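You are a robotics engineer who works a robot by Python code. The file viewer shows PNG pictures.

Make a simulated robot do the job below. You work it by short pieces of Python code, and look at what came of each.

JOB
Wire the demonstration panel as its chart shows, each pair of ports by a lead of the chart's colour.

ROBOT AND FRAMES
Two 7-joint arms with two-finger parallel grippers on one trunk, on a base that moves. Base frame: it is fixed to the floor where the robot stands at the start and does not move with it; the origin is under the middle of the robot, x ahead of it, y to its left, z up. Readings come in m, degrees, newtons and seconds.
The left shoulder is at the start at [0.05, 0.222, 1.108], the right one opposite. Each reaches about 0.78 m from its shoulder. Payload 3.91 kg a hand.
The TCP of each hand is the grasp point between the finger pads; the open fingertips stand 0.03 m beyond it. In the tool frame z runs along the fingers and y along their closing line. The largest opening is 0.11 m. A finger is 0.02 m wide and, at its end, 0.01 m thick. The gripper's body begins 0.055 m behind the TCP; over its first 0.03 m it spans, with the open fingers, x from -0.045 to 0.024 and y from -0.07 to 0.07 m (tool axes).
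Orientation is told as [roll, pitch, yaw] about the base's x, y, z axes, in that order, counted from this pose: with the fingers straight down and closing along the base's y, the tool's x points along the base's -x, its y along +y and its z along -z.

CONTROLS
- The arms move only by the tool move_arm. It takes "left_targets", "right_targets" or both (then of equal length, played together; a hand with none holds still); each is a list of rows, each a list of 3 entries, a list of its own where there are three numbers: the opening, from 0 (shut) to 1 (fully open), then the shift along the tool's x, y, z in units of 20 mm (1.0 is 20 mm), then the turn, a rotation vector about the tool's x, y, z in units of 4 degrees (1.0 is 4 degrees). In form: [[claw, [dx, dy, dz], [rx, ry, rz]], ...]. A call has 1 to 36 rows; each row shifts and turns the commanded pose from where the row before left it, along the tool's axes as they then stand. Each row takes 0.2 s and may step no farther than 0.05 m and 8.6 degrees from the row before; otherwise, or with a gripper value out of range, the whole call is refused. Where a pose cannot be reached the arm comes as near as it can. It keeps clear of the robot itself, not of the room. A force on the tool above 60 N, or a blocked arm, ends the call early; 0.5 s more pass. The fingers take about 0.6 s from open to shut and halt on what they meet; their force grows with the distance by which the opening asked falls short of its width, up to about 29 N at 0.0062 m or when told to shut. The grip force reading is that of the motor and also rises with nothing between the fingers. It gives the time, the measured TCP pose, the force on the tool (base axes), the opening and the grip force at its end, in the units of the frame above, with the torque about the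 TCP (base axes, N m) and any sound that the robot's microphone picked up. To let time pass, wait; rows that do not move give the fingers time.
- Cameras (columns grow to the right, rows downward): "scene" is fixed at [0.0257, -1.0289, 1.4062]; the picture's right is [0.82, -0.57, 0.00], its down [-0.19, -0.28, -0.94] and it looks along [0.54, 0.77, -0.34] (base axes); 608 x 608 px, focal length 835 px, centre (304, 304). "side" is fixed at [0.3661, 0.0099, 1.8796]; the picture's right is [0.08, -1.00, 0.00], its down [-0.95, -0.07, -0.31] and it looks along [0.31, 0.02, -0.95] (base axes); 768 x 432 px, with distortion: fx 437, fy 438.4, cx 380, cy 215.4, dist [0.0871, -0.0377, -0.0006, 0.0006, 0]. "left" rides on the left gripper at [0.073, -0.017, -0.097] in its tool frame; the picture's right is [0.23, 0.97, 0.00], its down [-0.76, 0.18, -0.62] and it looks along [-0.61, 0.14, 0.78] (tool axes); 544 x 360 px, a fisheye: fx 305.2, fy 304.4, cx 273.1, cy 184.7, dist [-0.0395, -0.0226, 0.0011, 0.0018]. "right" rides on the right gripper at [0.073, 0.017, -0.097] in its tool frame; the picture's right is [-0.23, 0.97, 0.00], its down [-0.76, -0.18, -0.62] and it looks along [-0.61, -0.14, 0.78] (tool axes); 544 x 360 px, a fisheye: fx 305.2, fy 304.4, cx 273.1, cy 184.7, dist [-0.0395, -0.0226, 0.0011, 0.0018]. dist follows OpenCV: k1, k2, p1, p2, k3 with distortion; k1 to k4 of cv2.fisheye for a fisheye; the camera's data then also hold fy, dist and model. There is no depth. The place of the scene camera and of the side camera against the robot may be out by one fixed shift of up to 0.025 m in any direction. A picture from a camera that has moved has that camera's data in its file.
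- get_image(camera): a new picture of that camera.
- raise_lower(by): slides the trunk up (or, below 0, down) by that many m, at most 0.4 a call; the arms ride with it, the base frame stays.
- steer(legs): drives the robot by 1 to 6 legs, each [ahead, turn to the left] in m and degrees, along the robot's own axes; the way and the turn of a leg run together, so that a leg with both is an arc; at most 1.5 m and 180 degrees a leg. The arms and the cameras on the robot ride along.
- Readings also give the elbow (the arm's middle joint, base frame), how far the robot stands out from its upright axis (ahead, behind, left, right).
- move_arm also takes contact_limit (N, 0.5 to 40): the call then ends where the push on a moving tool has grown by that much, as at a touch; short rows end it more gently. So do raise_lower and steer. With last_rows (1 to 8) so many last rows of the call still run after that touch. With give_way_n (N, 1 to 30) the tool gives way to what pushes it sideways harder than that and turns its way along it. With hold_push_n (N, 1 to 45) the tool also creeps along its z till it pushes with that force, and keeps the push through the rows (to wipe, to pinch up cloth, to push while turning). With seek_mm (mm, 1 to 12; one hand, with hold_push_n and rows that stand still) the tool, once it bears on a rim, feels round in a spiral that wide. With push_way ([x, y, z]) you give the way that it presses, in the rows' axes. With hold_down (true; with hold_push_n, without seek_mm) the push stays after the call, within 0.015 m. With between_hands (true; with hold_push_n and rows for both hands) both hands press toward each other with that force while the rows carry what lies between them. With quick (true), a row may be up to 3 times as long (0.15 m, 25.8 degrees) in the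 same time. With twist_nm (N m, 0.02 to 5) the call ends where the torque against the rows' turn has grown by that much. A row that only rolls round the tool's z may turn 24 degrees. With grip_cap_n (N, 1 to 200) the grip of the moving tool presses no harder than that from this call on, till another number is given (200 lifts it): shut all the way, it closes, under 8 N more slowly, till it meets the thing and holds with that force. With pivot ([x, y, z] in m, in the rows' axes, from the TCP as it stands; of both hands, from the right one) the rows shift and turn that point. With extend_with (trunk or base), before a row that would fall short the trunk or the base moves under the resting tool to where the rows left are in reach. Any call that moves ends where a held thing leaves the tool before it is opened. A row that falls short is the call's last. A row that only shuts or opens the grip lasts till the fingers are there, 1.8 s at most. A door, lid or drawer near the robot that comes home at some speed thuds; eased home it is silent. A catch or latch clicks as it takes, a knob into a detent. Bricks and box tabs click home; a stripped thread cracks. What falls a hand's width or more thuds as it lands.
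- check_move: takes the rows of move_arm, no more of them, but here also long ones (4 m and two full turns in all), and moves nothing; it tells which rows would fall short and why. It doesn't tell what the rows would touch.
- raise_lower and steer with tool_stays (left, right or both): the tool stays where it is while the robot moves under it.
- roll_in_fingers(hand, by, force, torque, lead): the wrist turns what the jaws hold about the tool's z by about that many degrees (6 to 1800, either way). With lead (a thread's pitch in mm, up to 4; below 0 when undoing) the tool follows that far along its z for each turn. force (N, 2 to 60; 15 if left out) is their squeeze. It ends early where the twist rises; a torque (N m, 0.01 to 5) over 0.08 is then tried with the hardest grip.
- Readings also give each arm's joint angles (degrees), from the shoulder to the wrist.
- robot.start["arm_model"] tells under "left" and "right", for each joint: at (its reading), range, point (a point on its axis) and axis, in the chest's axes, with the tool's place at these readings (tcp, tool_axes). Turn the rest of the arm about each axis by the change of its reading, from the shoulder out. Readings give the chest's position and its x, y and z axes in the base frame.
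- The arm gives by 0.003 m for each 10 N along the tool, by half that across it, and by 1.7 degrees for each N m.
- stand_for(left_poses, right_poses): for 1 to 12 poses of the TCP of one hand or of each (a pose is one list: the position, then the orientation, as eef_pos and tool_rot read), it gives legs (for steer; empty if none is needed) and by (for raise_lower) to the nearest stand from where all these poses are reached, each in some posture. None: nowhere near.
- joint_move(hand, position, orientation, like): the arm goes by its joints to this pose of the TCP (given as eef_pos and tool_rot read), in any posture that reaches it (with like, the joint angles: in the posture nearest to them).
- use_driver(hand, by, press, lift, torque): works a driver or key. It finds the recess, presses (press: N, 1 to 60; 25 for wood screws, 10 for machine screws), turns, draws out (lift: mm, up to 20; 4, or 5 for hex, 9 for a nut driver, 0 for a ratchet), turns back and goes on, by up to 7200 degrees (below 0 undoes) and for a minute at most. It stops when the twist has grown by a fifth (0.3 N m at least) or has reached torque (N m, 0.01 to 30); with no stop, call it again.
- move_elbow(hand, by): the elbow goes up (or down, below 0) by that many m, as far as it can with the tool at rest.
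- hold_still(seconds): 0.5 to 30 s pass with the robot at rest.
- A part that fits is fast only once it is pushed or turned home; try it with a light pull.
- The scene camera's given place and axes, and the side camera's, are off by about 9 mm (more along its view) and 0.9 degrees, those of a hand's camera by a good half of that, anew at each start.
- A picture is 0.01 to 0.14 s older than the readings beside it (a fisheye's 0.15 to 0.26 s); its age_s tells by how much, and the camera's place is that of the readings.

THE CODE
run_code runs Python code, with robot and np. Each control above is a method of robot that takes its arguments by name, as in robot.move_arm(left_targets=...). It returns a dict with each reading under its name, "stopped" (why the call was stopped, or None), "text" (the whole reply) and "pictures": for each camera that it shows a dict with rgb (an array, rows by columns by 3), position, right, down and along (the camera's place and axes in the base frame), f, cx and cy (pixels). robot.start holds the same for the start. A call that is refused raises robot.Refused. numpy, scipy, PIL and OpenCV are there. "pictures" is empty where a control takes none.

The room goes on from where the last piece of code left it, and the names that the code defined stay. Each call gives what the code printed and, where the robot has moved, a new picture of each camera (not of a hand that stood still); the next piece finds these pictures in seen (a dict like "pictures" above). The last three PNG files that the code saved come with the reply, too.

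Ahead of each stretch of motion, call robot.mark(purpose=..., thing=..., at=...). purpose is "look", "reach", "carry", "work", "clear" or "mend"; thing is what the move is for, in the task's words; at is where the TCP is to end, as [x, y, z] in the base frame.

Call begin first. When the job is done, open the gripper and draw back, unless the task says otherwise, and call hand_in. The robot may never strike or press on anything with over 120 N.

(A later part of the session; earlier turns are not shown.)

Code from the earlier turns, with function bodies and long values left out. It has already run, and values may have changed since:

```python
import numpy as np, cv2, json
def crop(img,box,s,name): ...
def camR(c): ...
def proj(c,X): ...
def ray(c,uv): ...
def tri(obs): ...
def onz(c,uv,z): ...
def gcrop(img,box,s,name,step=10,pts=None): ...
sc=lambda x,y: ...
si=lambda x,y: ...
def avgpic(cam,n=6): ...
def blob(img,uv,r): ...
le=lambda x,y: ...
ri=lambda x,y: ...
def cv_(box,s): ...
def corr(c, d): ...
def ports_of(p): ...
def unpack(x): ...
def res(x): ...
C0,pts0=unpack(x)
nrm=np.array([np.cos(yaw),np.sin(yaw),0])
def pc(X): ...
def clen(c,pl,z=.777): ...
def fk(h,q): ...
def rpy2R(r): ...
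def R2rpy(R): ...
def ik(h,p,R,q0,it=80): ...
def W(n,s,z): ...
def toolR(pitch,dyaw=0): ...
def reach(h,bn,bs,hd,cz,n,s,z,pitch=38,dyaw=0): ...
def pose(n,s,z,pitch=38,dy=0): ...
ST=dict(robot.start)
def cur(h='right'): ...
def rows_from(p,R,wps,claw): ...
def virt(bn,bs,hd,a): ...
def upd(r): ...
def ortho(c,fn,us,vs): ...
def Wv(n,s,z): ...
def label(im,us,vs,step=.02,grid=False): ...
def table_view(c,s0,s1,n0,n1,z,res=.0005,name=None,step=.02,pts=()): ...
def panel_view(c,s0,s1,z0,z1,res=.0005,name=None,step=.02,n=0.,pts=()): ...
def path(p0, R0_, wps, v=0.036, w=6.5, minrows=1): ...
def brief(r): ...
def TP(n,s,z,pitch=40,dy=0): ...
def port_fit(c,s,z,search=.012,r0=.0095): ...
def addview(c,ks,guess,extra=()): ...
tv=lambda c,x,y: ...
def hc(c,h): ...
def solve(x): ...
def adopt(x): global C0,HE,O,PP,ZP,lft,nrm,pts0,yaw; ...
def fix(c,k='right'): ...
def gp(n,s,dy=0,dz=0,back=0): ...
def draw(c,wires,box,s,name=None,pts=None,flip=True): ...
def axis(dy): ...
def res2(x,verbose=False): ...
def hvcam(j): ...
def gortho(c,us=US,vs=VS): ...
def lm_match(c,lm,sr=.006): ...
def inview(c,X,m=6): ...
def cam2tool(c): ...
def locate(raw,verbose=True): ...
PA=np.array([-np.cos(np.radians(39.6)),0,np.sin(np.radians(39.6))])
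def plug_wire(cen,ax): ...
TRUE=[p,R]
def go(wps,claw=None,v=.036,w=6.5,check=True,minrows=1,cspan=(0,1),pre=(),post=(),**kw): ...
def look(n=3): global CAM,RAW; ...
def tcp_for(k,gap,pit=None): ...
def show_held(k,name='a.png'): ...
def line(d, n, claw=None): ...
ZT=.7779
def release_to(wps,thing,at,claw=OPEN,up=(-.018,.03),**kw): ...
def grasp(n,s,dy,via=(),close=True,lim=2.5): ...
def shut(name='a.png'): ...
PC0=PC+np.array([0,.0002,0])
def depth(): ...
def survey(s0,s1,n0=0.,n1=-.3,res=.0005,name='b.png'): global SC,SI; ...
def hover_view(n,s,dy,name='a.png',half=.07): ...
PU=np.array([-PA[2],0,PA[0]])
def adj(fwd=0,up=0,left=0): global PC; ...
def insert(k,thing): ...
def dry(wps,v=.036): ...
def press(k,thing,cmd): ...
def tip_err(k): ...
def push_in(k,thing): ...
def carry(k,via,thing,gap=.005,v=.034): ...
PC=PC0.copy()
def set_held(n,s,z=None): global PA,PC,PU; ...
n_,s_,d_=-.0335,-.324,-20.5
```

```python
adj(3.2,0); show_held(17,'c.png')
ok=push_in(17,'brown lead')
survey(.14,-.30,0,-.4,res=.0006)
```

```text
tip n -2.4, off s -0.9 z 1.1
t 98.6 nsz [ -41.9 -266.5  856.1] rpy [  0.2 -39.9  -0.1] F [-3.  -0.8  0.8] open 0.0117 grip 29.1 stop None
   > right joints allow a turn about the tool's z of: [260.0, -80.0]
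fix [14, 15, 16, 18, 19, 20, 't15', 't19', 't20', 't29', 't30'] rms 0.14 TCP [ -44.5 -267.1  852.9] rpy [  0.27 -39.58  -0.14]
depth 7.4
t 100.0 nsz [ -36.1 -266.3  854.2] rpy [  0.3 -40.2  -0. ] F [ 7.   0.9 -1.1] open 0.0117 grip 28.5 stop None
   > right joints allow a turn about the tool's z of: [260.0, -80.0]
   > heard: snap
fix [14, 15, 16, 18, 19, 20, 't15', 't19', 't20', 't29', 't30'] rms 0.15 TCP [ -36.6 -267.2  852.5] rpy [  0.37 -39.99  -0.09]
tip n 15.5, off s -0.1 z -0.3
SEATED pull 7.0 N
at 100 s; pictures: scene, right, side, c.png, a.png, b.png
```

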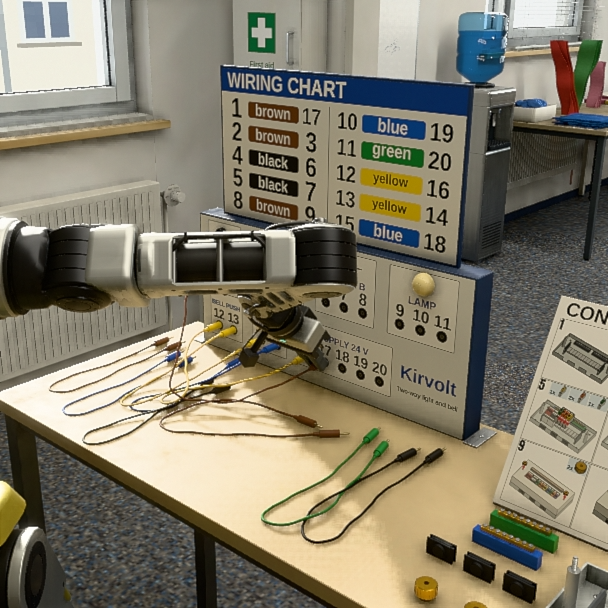

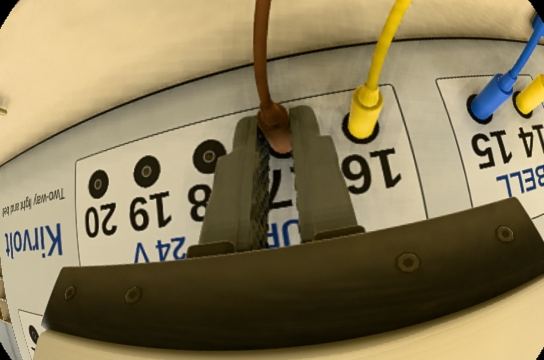

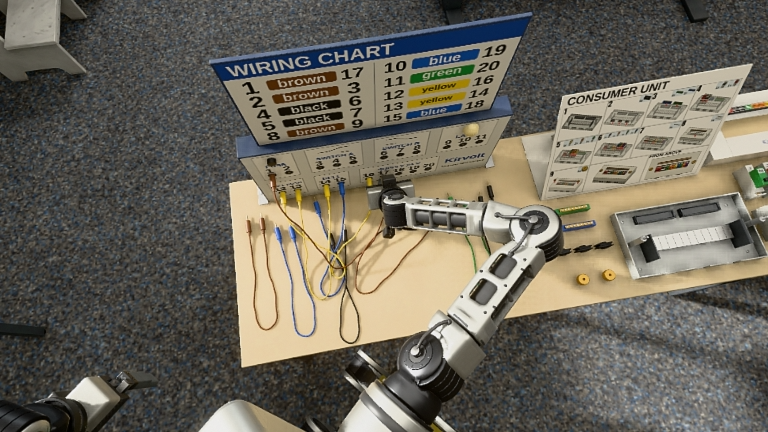

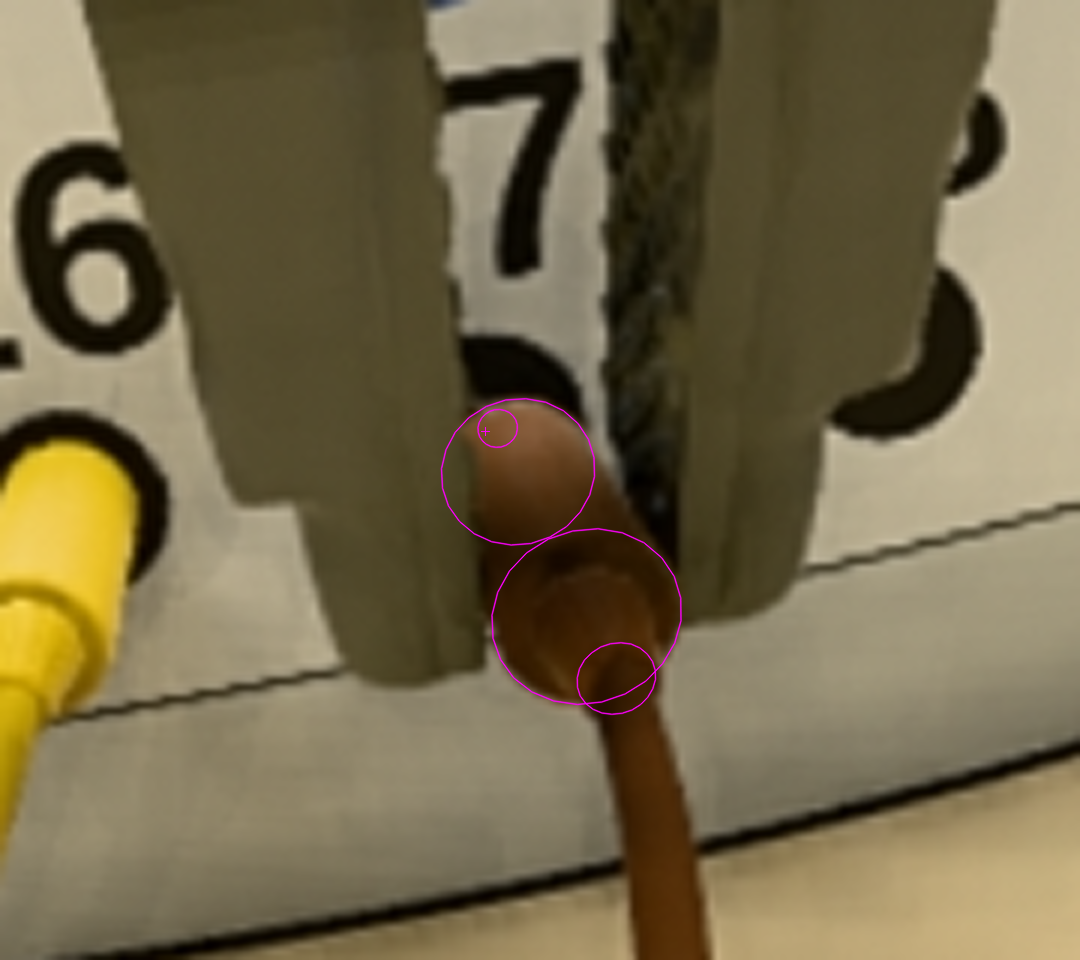

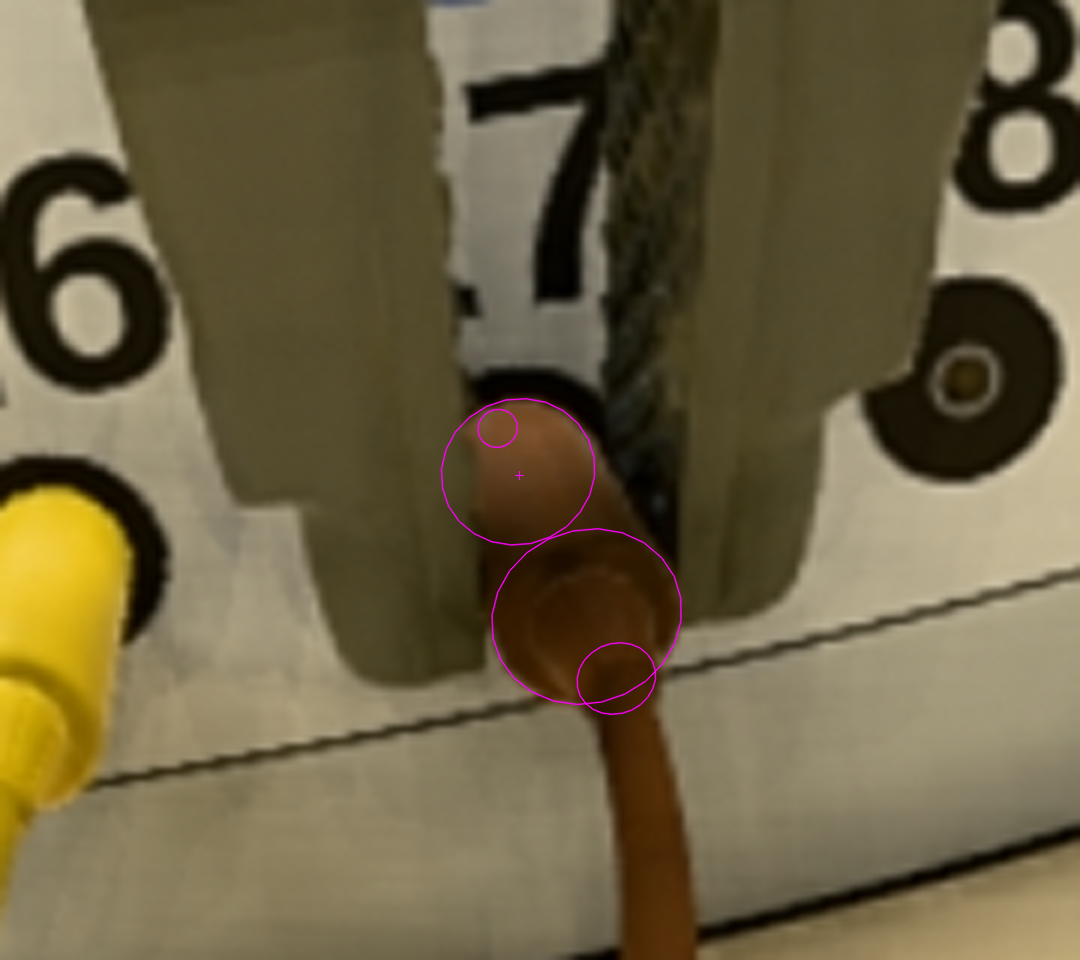

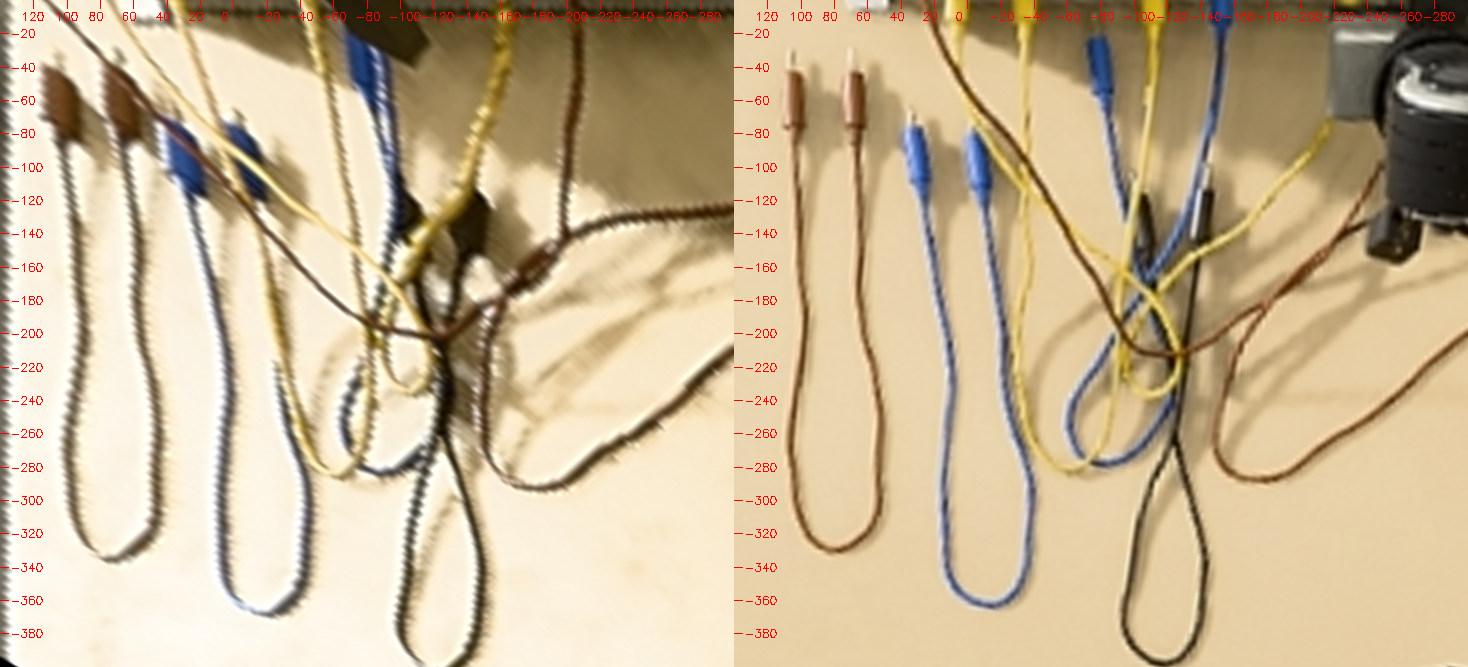

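```python
def curve3d(side_ns,scene_ns,step=.02):
    A=np.array(side_ns)*1e-3; B=np.array(scene_ns)*1e-3
    def dense(A,st):
        d=np.r_[0,np.cumsum(np.linalg.norm(np.diff(A,axis=0),axis=1))]; t=np.arange(0,d[-1],st); return np.c_[np.interp(t,d,A[:,0]),np.interp(t,d,A[:,1])]
    A=dense(A,step); B=dense(B,.001); cs=pc(C0['side']['position'])[0]; cc=pc(C0['scene']['position'])[0]; out=[]
    for a in A:
        hs=np.arange(-.004,.17,.001); X=np.r_[a,ZP]+np.outer(hs/(cs[2]-ZP),cs-np.r_[a,ZP]); Y=cc+(X-cc)*((ZP-cc[2])/(X[:,2]-cc[2]))[:,None]
        D=np.linalg.norm(Y[:,None,:2]-B[None],axis=2).min(1); i=D.argmin()
        if D[i]<.002: out.append(X[i]-[0,0,ZT])
    return np.round(np.array(out)*1e3).astype(int).tolist()
px=lambda pts,x0,s0=140,n0=0,res=.6:[(n0-y*res,s0-(x-x0)*res) for x,y in pts]
print('F',curve3d(px([(940,30),(975,95),(1020,150),(1065,220),(1110,300),(1135,343),(1175,354),(1215,338),(1290,285),(1345,225),(1380,165)],734),px([(45,0),(130,88),(200,155),(290,258),(365,318),(440,337),(480,308),(530,270),(565,238),(570,120),(578,20)],0)))
print('J12',curve3d(px([(958,30),(965,95),(990,145),(1030,195),(1085,245),(1145,283),(1180,335)],734),px([(90,0),(150,70),(215,128),(290,195),(350,240),(400,290),(430,345)],0)))
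print('J16',curve3d(px([(1335,120),(1290,178),(1245,228),(1195,258),(1150,295)],734),px([(500,30),(490,125),(465,200),(425,245),(402,280),(395,330)],0)))
print('E14',curve3d(px([(1152,40),(1145,140),(1130,240),(1120,320),(1112,420)],734),px([(315,20),(330,110),(348,220),(362,330),(368,420)],0)))
print('E13',curve3d(px([(1025,40),(1025,140),(1027,240),(1018,320),(1022,420)],734),px([(185,0),(215,110),(245,200),(268,290),(285,400)],0)))
print('C15',curve3d(px([(1222,40),(1212,140),(1190,215),(1150,282),(1100,350)],734),px([(382,40),(390,140),(396,230),(400,300),(430,370)],0)))
_=table_view(SI,.04,-.2,0,-.24,ZP,res=.0002,name='a.png',step=.01)
```

```text
F [[-145, -60, 96], [-158, -69, 88], [-171, -77, 74], [-183, -84, 59], [-198, -93, 51], [-209, -101, 29], [-223, -121, 63], [-227, -140, 95], [-230, -158, 144], [-189, -171, 15], [-178, -187, 15], [-164, -202, 15], [-150, -215, 17], [-137, -228, 25], [-122, -237, 31]]
J12 [[-92, -15, 53], [-105, -24, 44], [-115, -34, 28], [-126, -46, 18], [-135, -58, 2], [-148, -74, 3], [-163, -92, 18], [-180, -110, 42], [-191, -119, 18]]
J16 [[-86, -219, 46], [-99, -207, 40], [-112, -196, 33], [-126, -183, 29], [-139, -170, 24], [-149, -154, 20], [-158, -137, 17], [-170, -121, 15]]
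E14 [[-76, -110, 42], [-95, -109, 39], [-112, -106, 34], [-131, -102, 30], [-149, -99, 26], [-167, -96, 22], [-186, -94, 18], [-205, -91, 15], [-224, -90, 13], [-244, -88, 11]]
E13 [[-76, -39, 41], [-94, -39, 37], [-112, -38, 33], [-130, -38, 28], [-149, -38, 23], [-167, -35, 18], [-185, -32, 12], [-205, -31, 10], [-224, -32, 8]]
C15 [[-96, -148, 42], [-113, -142, 37], [-130, -137, 32], [-146, -128, 26], [-160, -117, 18], [-175, -106, 10]]
at 100 s; pictures: a.png
```

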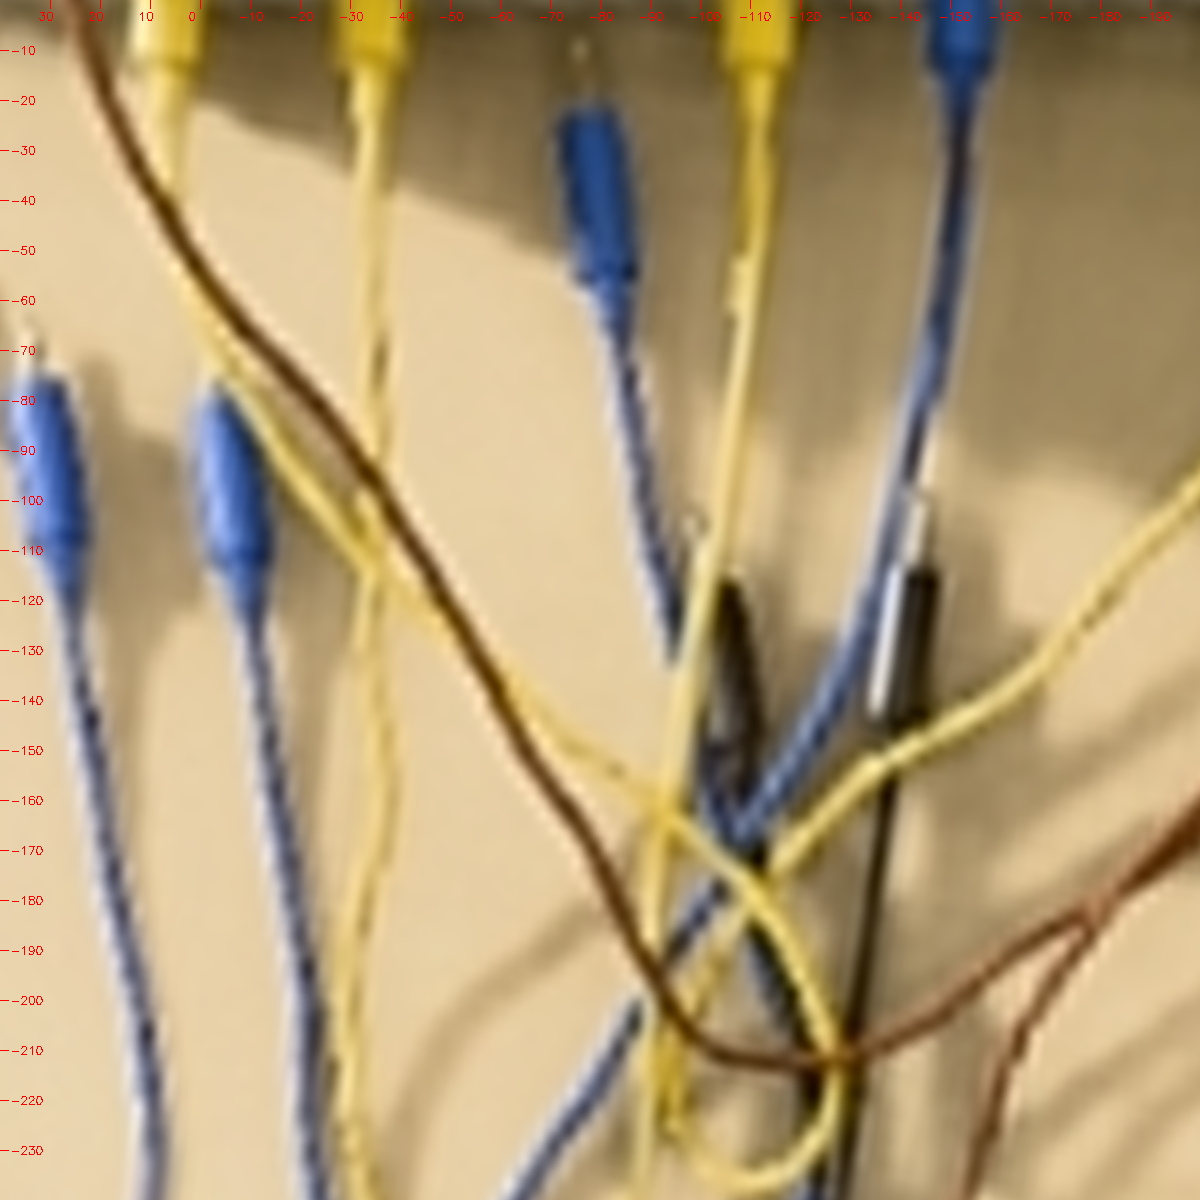

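```python
def press(k,thing,cmd):
    push=.0225-cmd; n=max(2,int(round(push/.004)))
    rows=line(nrm*push,n)+line(0*nrm,1)+line(-nrm*.0101,2)
    r=upd(robot.move_arm(right_targets=rows)); brief(r)
    F=np.array(ST['right_contact_force'])@nrm; snap='snap' in r['text']
    if snap and F<1.:
        r=upd(robot.move_arm(right_targets=line(-nrm*(3.5-F)/2600,1))); F=np.array(ST['right_contact_force'])@nrm
    look(); show_held(k)
    ok=snap and depth()>.0115 and F>.8
    print('SEATED' if ok else 'CHECK','pull %.1f N'%F); return ok
n_,s_,d_=-.039,-.0795,18
r=release_to([TP(-.058,-.22,.895,40,4),TP(-.06,-.115,.89,40,15),gp(n_,s_,d_,dz=.056,back=.004)],'blue lead for 15-18, second plug',gp(n_,s_,d_)[0],claw=.023/.11,up=(-.012,.034))
look(); hover_view(n_,s_,9); _=gcrop(avgpic('scene',2)['rgb'],(110,270,350,450),5,'c.png')
```

```text
t 103.1 nsz [-64.4 -85.1 865.1] rpy [ -0.3 -40.   18.1] F [0.3 0.  0.2] open 0.0235 grip 0.1 stop None
   > right joints allow a turn about the tool's z of: [310.0, -70.0]
fix [12, 15, 16, 17, 't12', 't15', 't16'] rms 0.13 TCP [-64.3 -85.5 863.1] rpy [ -0.19 -39.81  18.11]
at 103 s; pictures: scene, right, side, a.png, c.png
```

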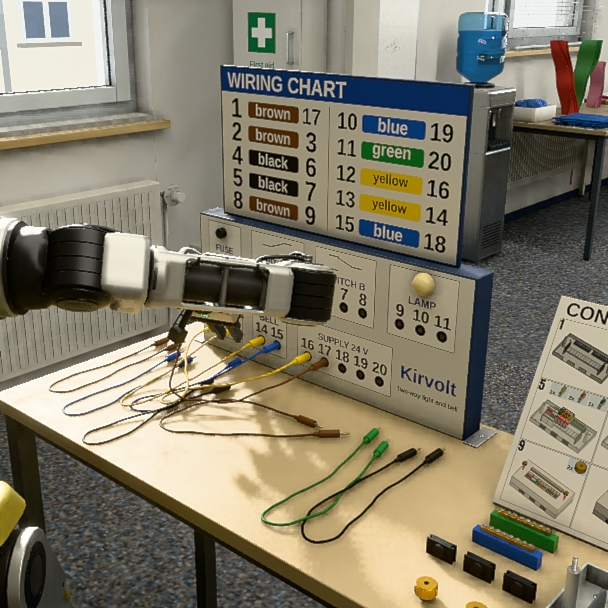

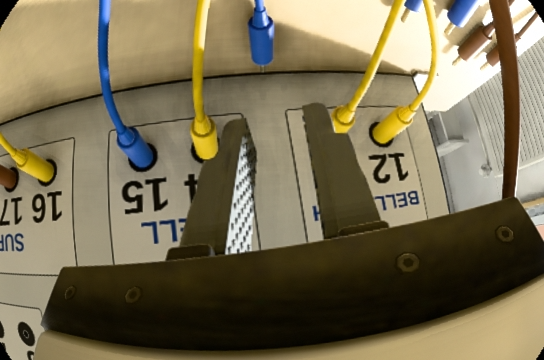

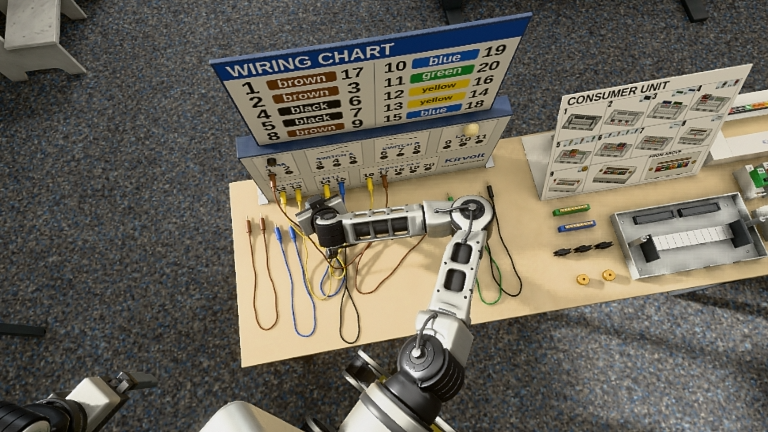

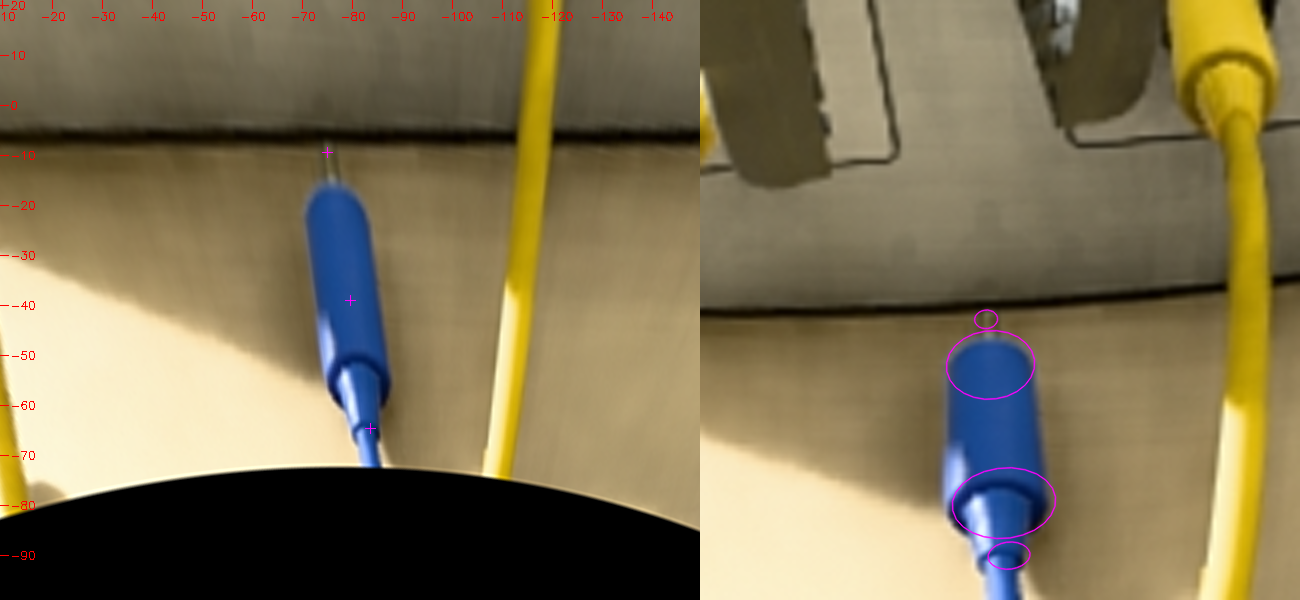

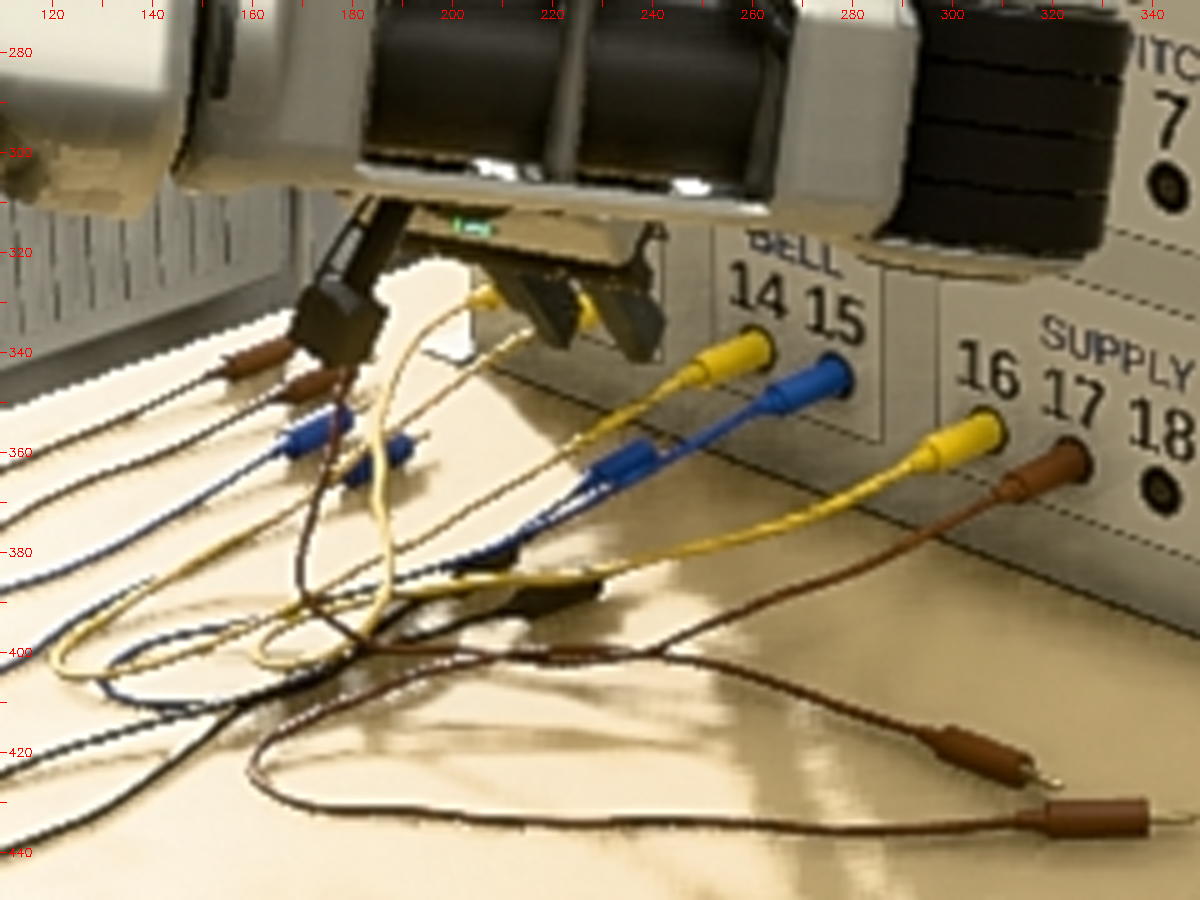

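```python
n_,s_,d_=-.040,-.079,15
if grasp(n_,s_,d_,via=[gp(n_,s_,16,dz=.03,back=.002)]):
    set_held(n_,s_); show_held(18)
_=gcrop(avgpic('scene',2)['rgb'],(110,270,350,450),5,'c.png')
```

```text
t 106.5 nsz [-57.5 -83.7 808.5] rpy [  0.1 -40.5  15.2] F [-0.4 -0.2  0.5] open 0.0235 grip 0.1 stop stopped in row 14 (right hand): the force on the tool changed by as much as was asked; the commanded pose now lies on the row's line, as far along as the tool got
   > right joints allow a turn about the tool's z of: [300.0, -80.0]
   > stopped in row 14 (right hand): the force on the tool changed by as much as was asked; the commanded pose now lies on the row's line, as far along as the tool got
fix [15, 16, 17] rms 0.13 TCP [-56.8 -85.1 807.3] rpy [  0.41 -40.3   14.86]
t 107.1 nsz [-56.2 -84.9 808.5] rpy [  0.1 -40.5  15.1] F [ 0.7 -0.6  0.5] open 0.0117 grip 29.2 stop None
   > right joints allow a turn about the tool's z of: [300.0, -80.0]
fix [15, 16] rms 0.14 TCP [-56.2 -85.5 807. ] rpy [  0.39 -40.28  14.93]
held: fwd 17.3 up -23.8 pitch 40.29
tip n -10.5, off s 233.5 z -45.7
at 107 s; pictures: scene, right, side, a.png, c.png
```

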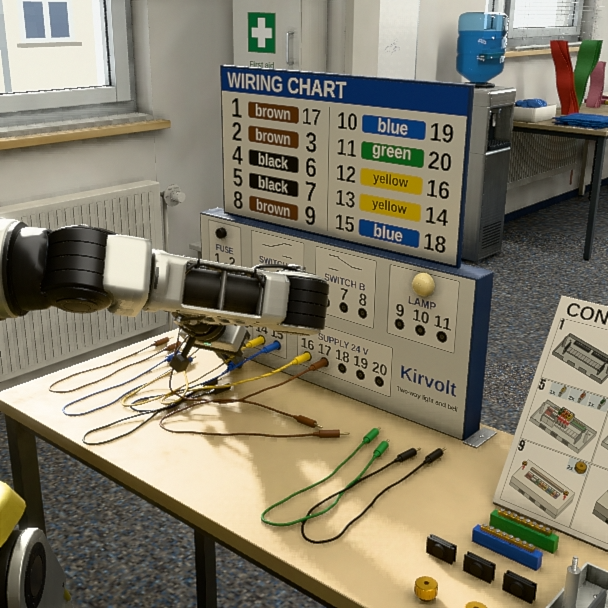

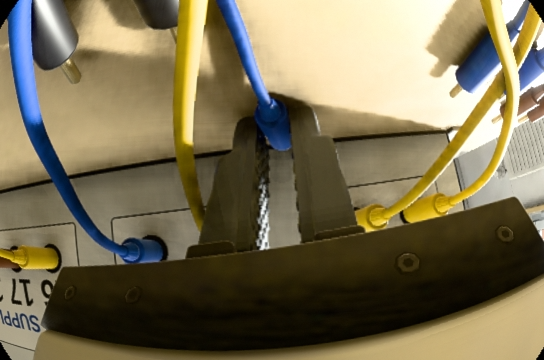

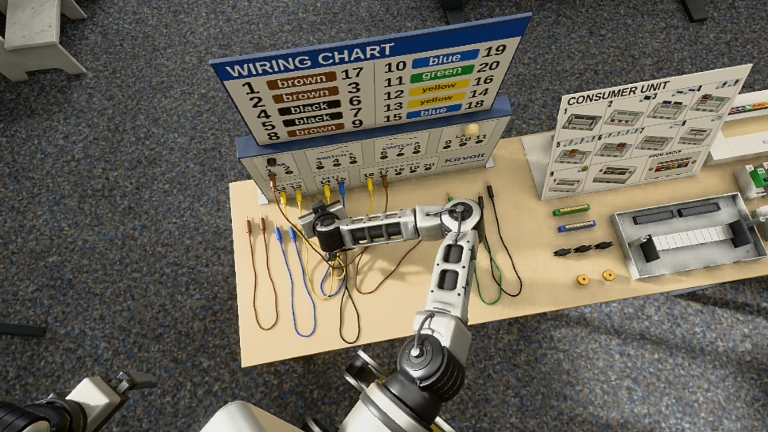

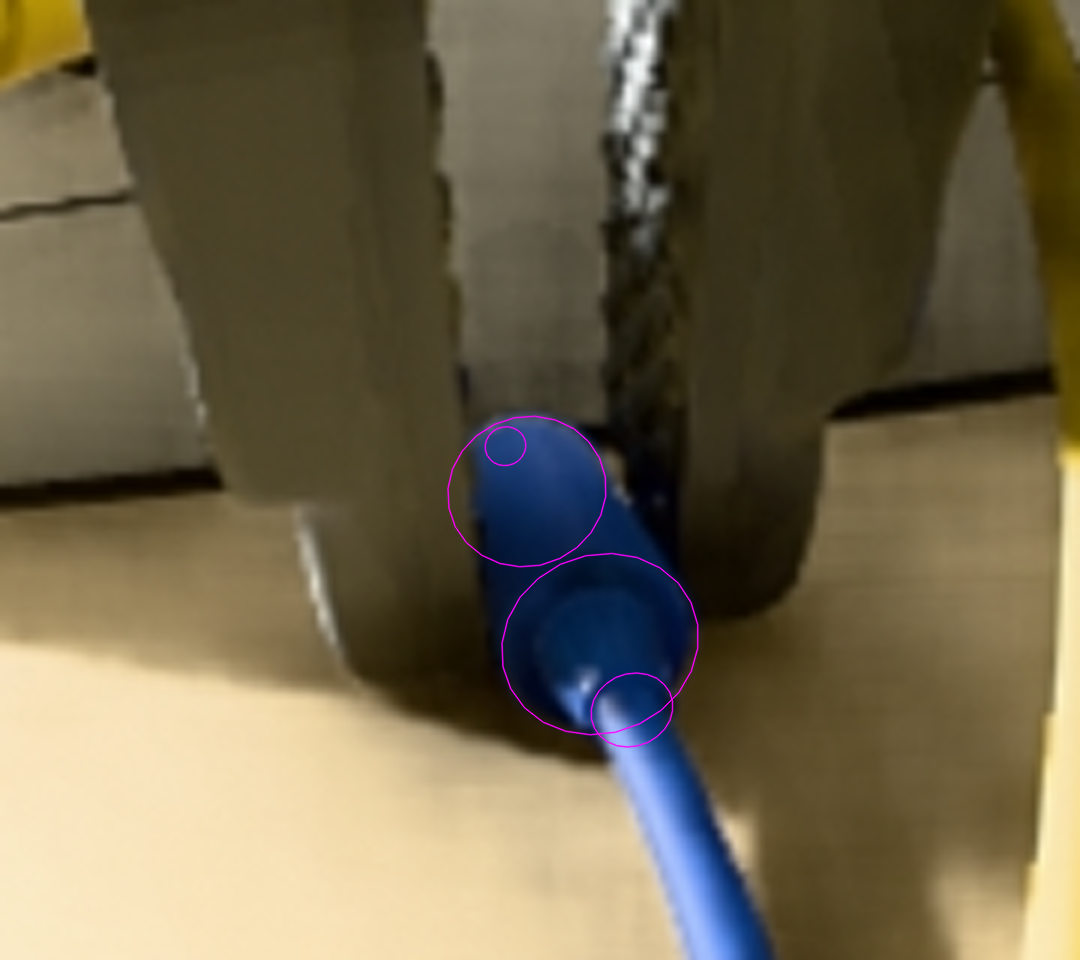

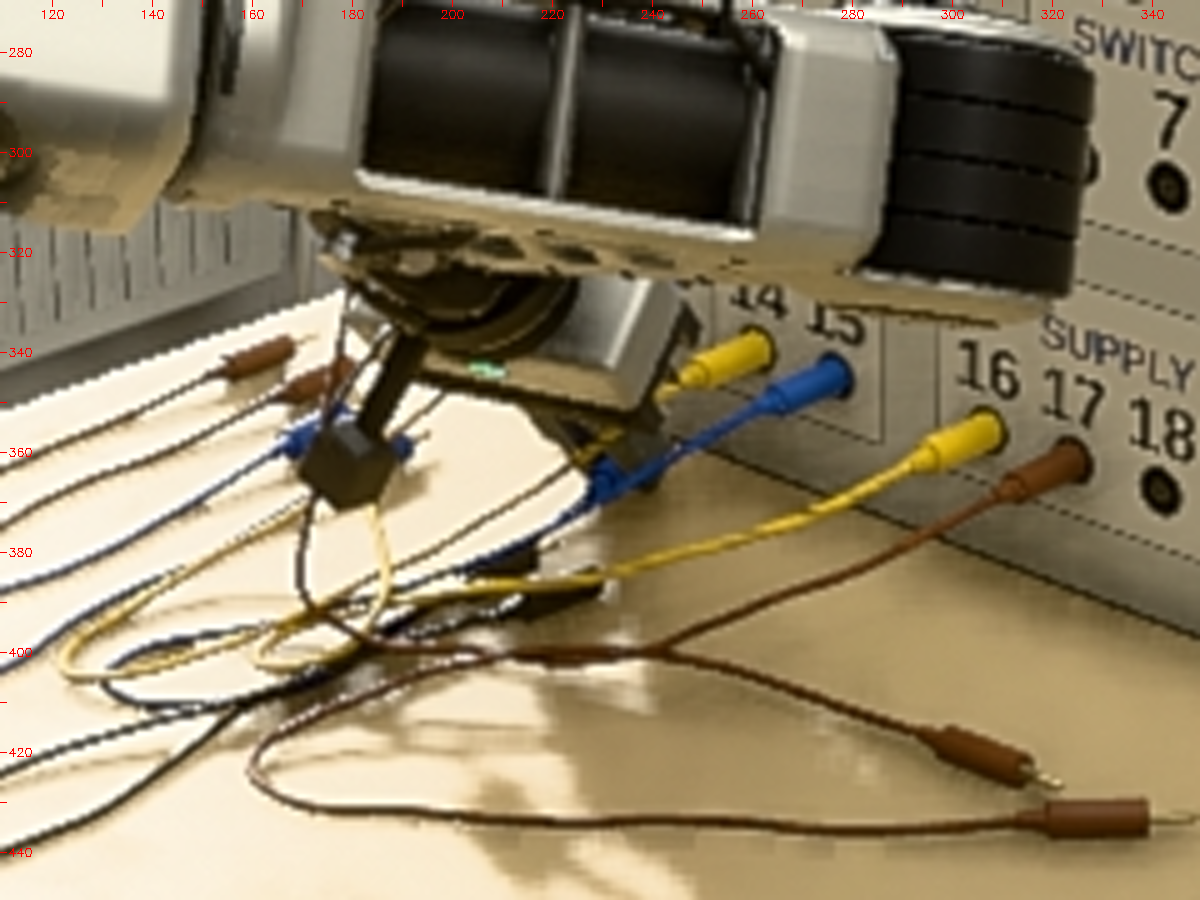

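```python
r=carry(18,[TP(-.064,-.086,.872,40,14),TP(-.105,-.14,.897,40,2),TP(-.115,-.24,.892,40,-6),TP(-.085,-.303,.862,40,-1)],'blue lead',gap=.007,v=.028)
survey(.06,-.42,0,-.4,res=.0006)
```

```text
t 110.9 nsz [ -53.6 -304.5  856.2] rpy [ -0.2 -40.1  -0.2] F [-1.1  1.3 -0.5] open 0.0117 grip 28.9 stop None
   > right joints allow a turn about the tool's z of: [320.0, -120.0]
fix [15, 16, 17, 19, 20, 't15', 't16', 't20', 't29', 't30'] rms 0.15 TCP [ -54.  -305.2  853.1] rpy [ -0.12 -39.96  -0.2 ]
tip n -6.8, off s 1.0 z 0.1
[46.0, 105.3, -77.8, 121.6, -146.4, 48.4, -88.2] [[-0.3125 -0.5067  1.1554]]
at 111 s; pictures: scene, right, side, a.png, b.png
```

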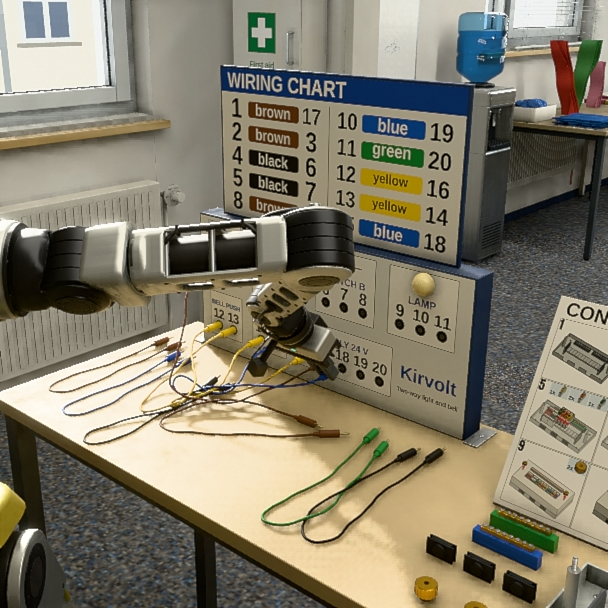

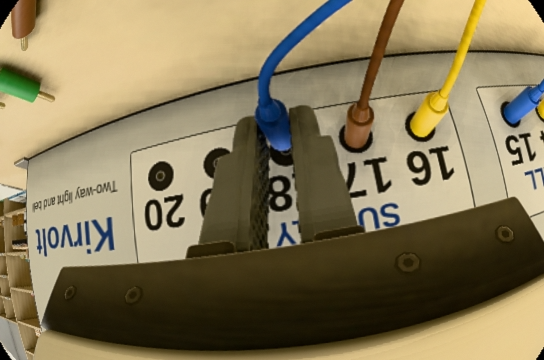

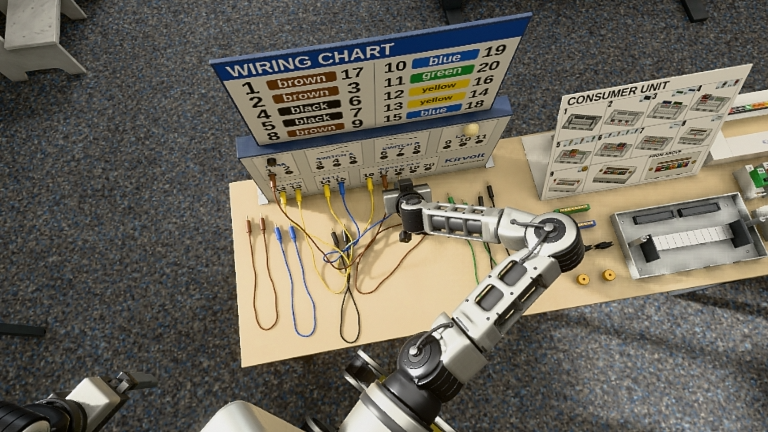

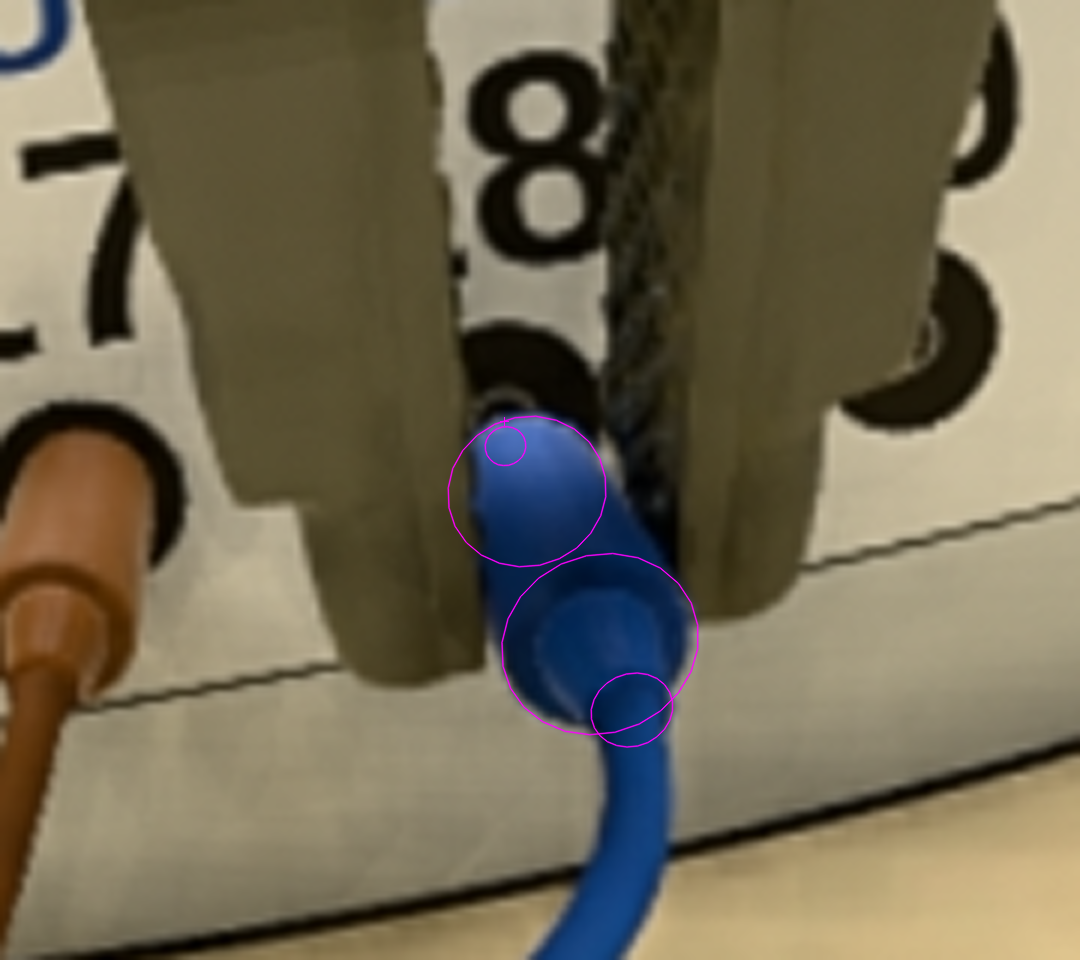

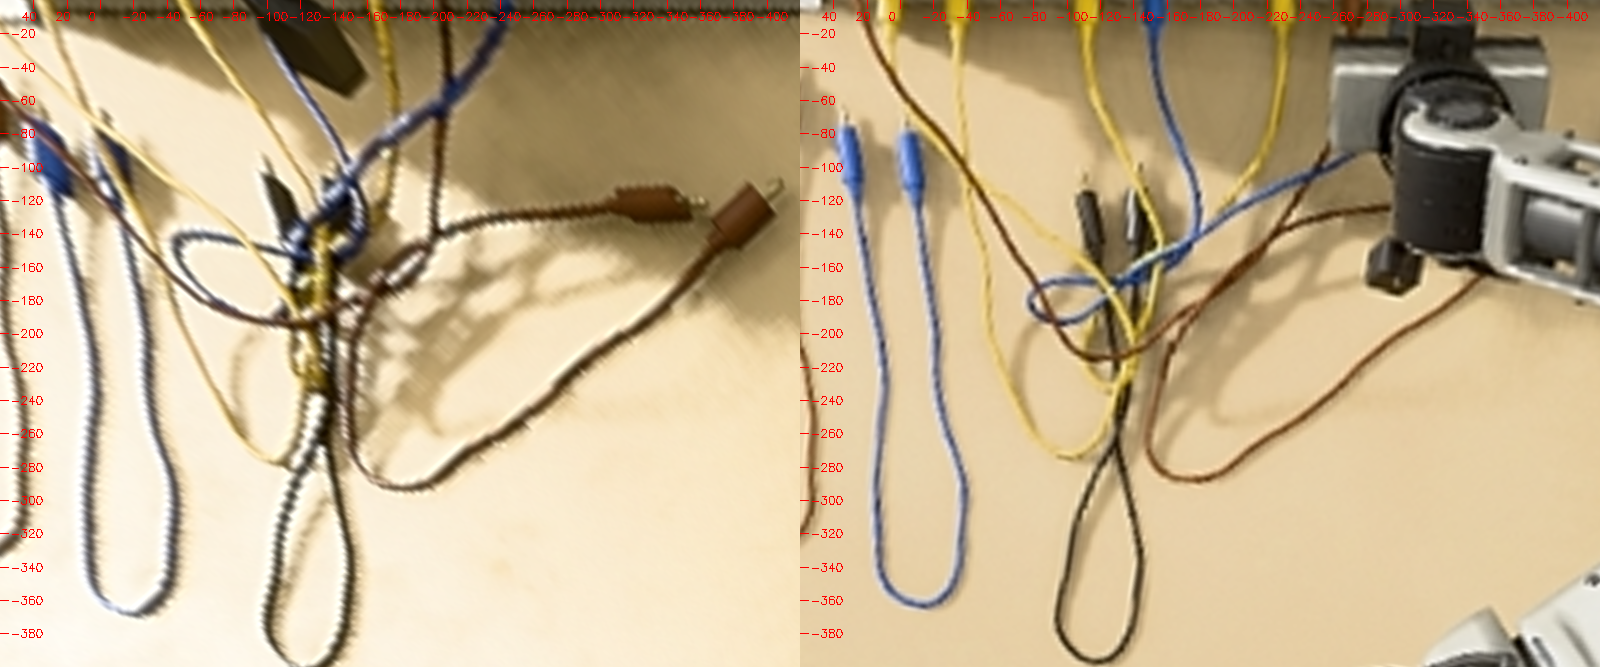

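```python
adj(1.0,-.1)
ok=push_in(18,'blue lead')
survey(-.0,-.26,-.03,-.29,res=.00035)
```

```text
t 112.5 nsz [ -41.1 -304.9  855.3] rpy [ -0.2 -40.   -0.1] F [-3.1  1.3 -0.2] open 0.0117 grip 29.1 stop None
   > right joints allow a turn about the tool's z of: [280.0, -130.0]
fix [15, 16, 17, 19, 20, 't16', 't20', 't29', 't30'] rms 0.13 TCP [ -40.9 -306.2  853.1] rpy [ -0.17 -39.74  -0.15]
depth 7.1
t 114.1 nsz [ -31.4 -305.4  855. ] rpy [ -0.2 -40.8   0.3] F [ 7.3  1.7 -2.4] open 0.0117 grip 28.9 stop None
   > right joints allow a turn about the tool's z of: [280.0, -130.0]
   > heard: snap
fix [15, 16, 17, 19, 20, 't16', 't20', 't29', 't30'] rms 0.13 TCP [ -33.2 -306.5  852.5] rpy [ -0.26 -40.53   0.26]
tip n 15.2, off s -0.0 z -0.1
SEATED pull 7.3 N
at 114 s; pictures: scene, right, side, a.png, b.png
```

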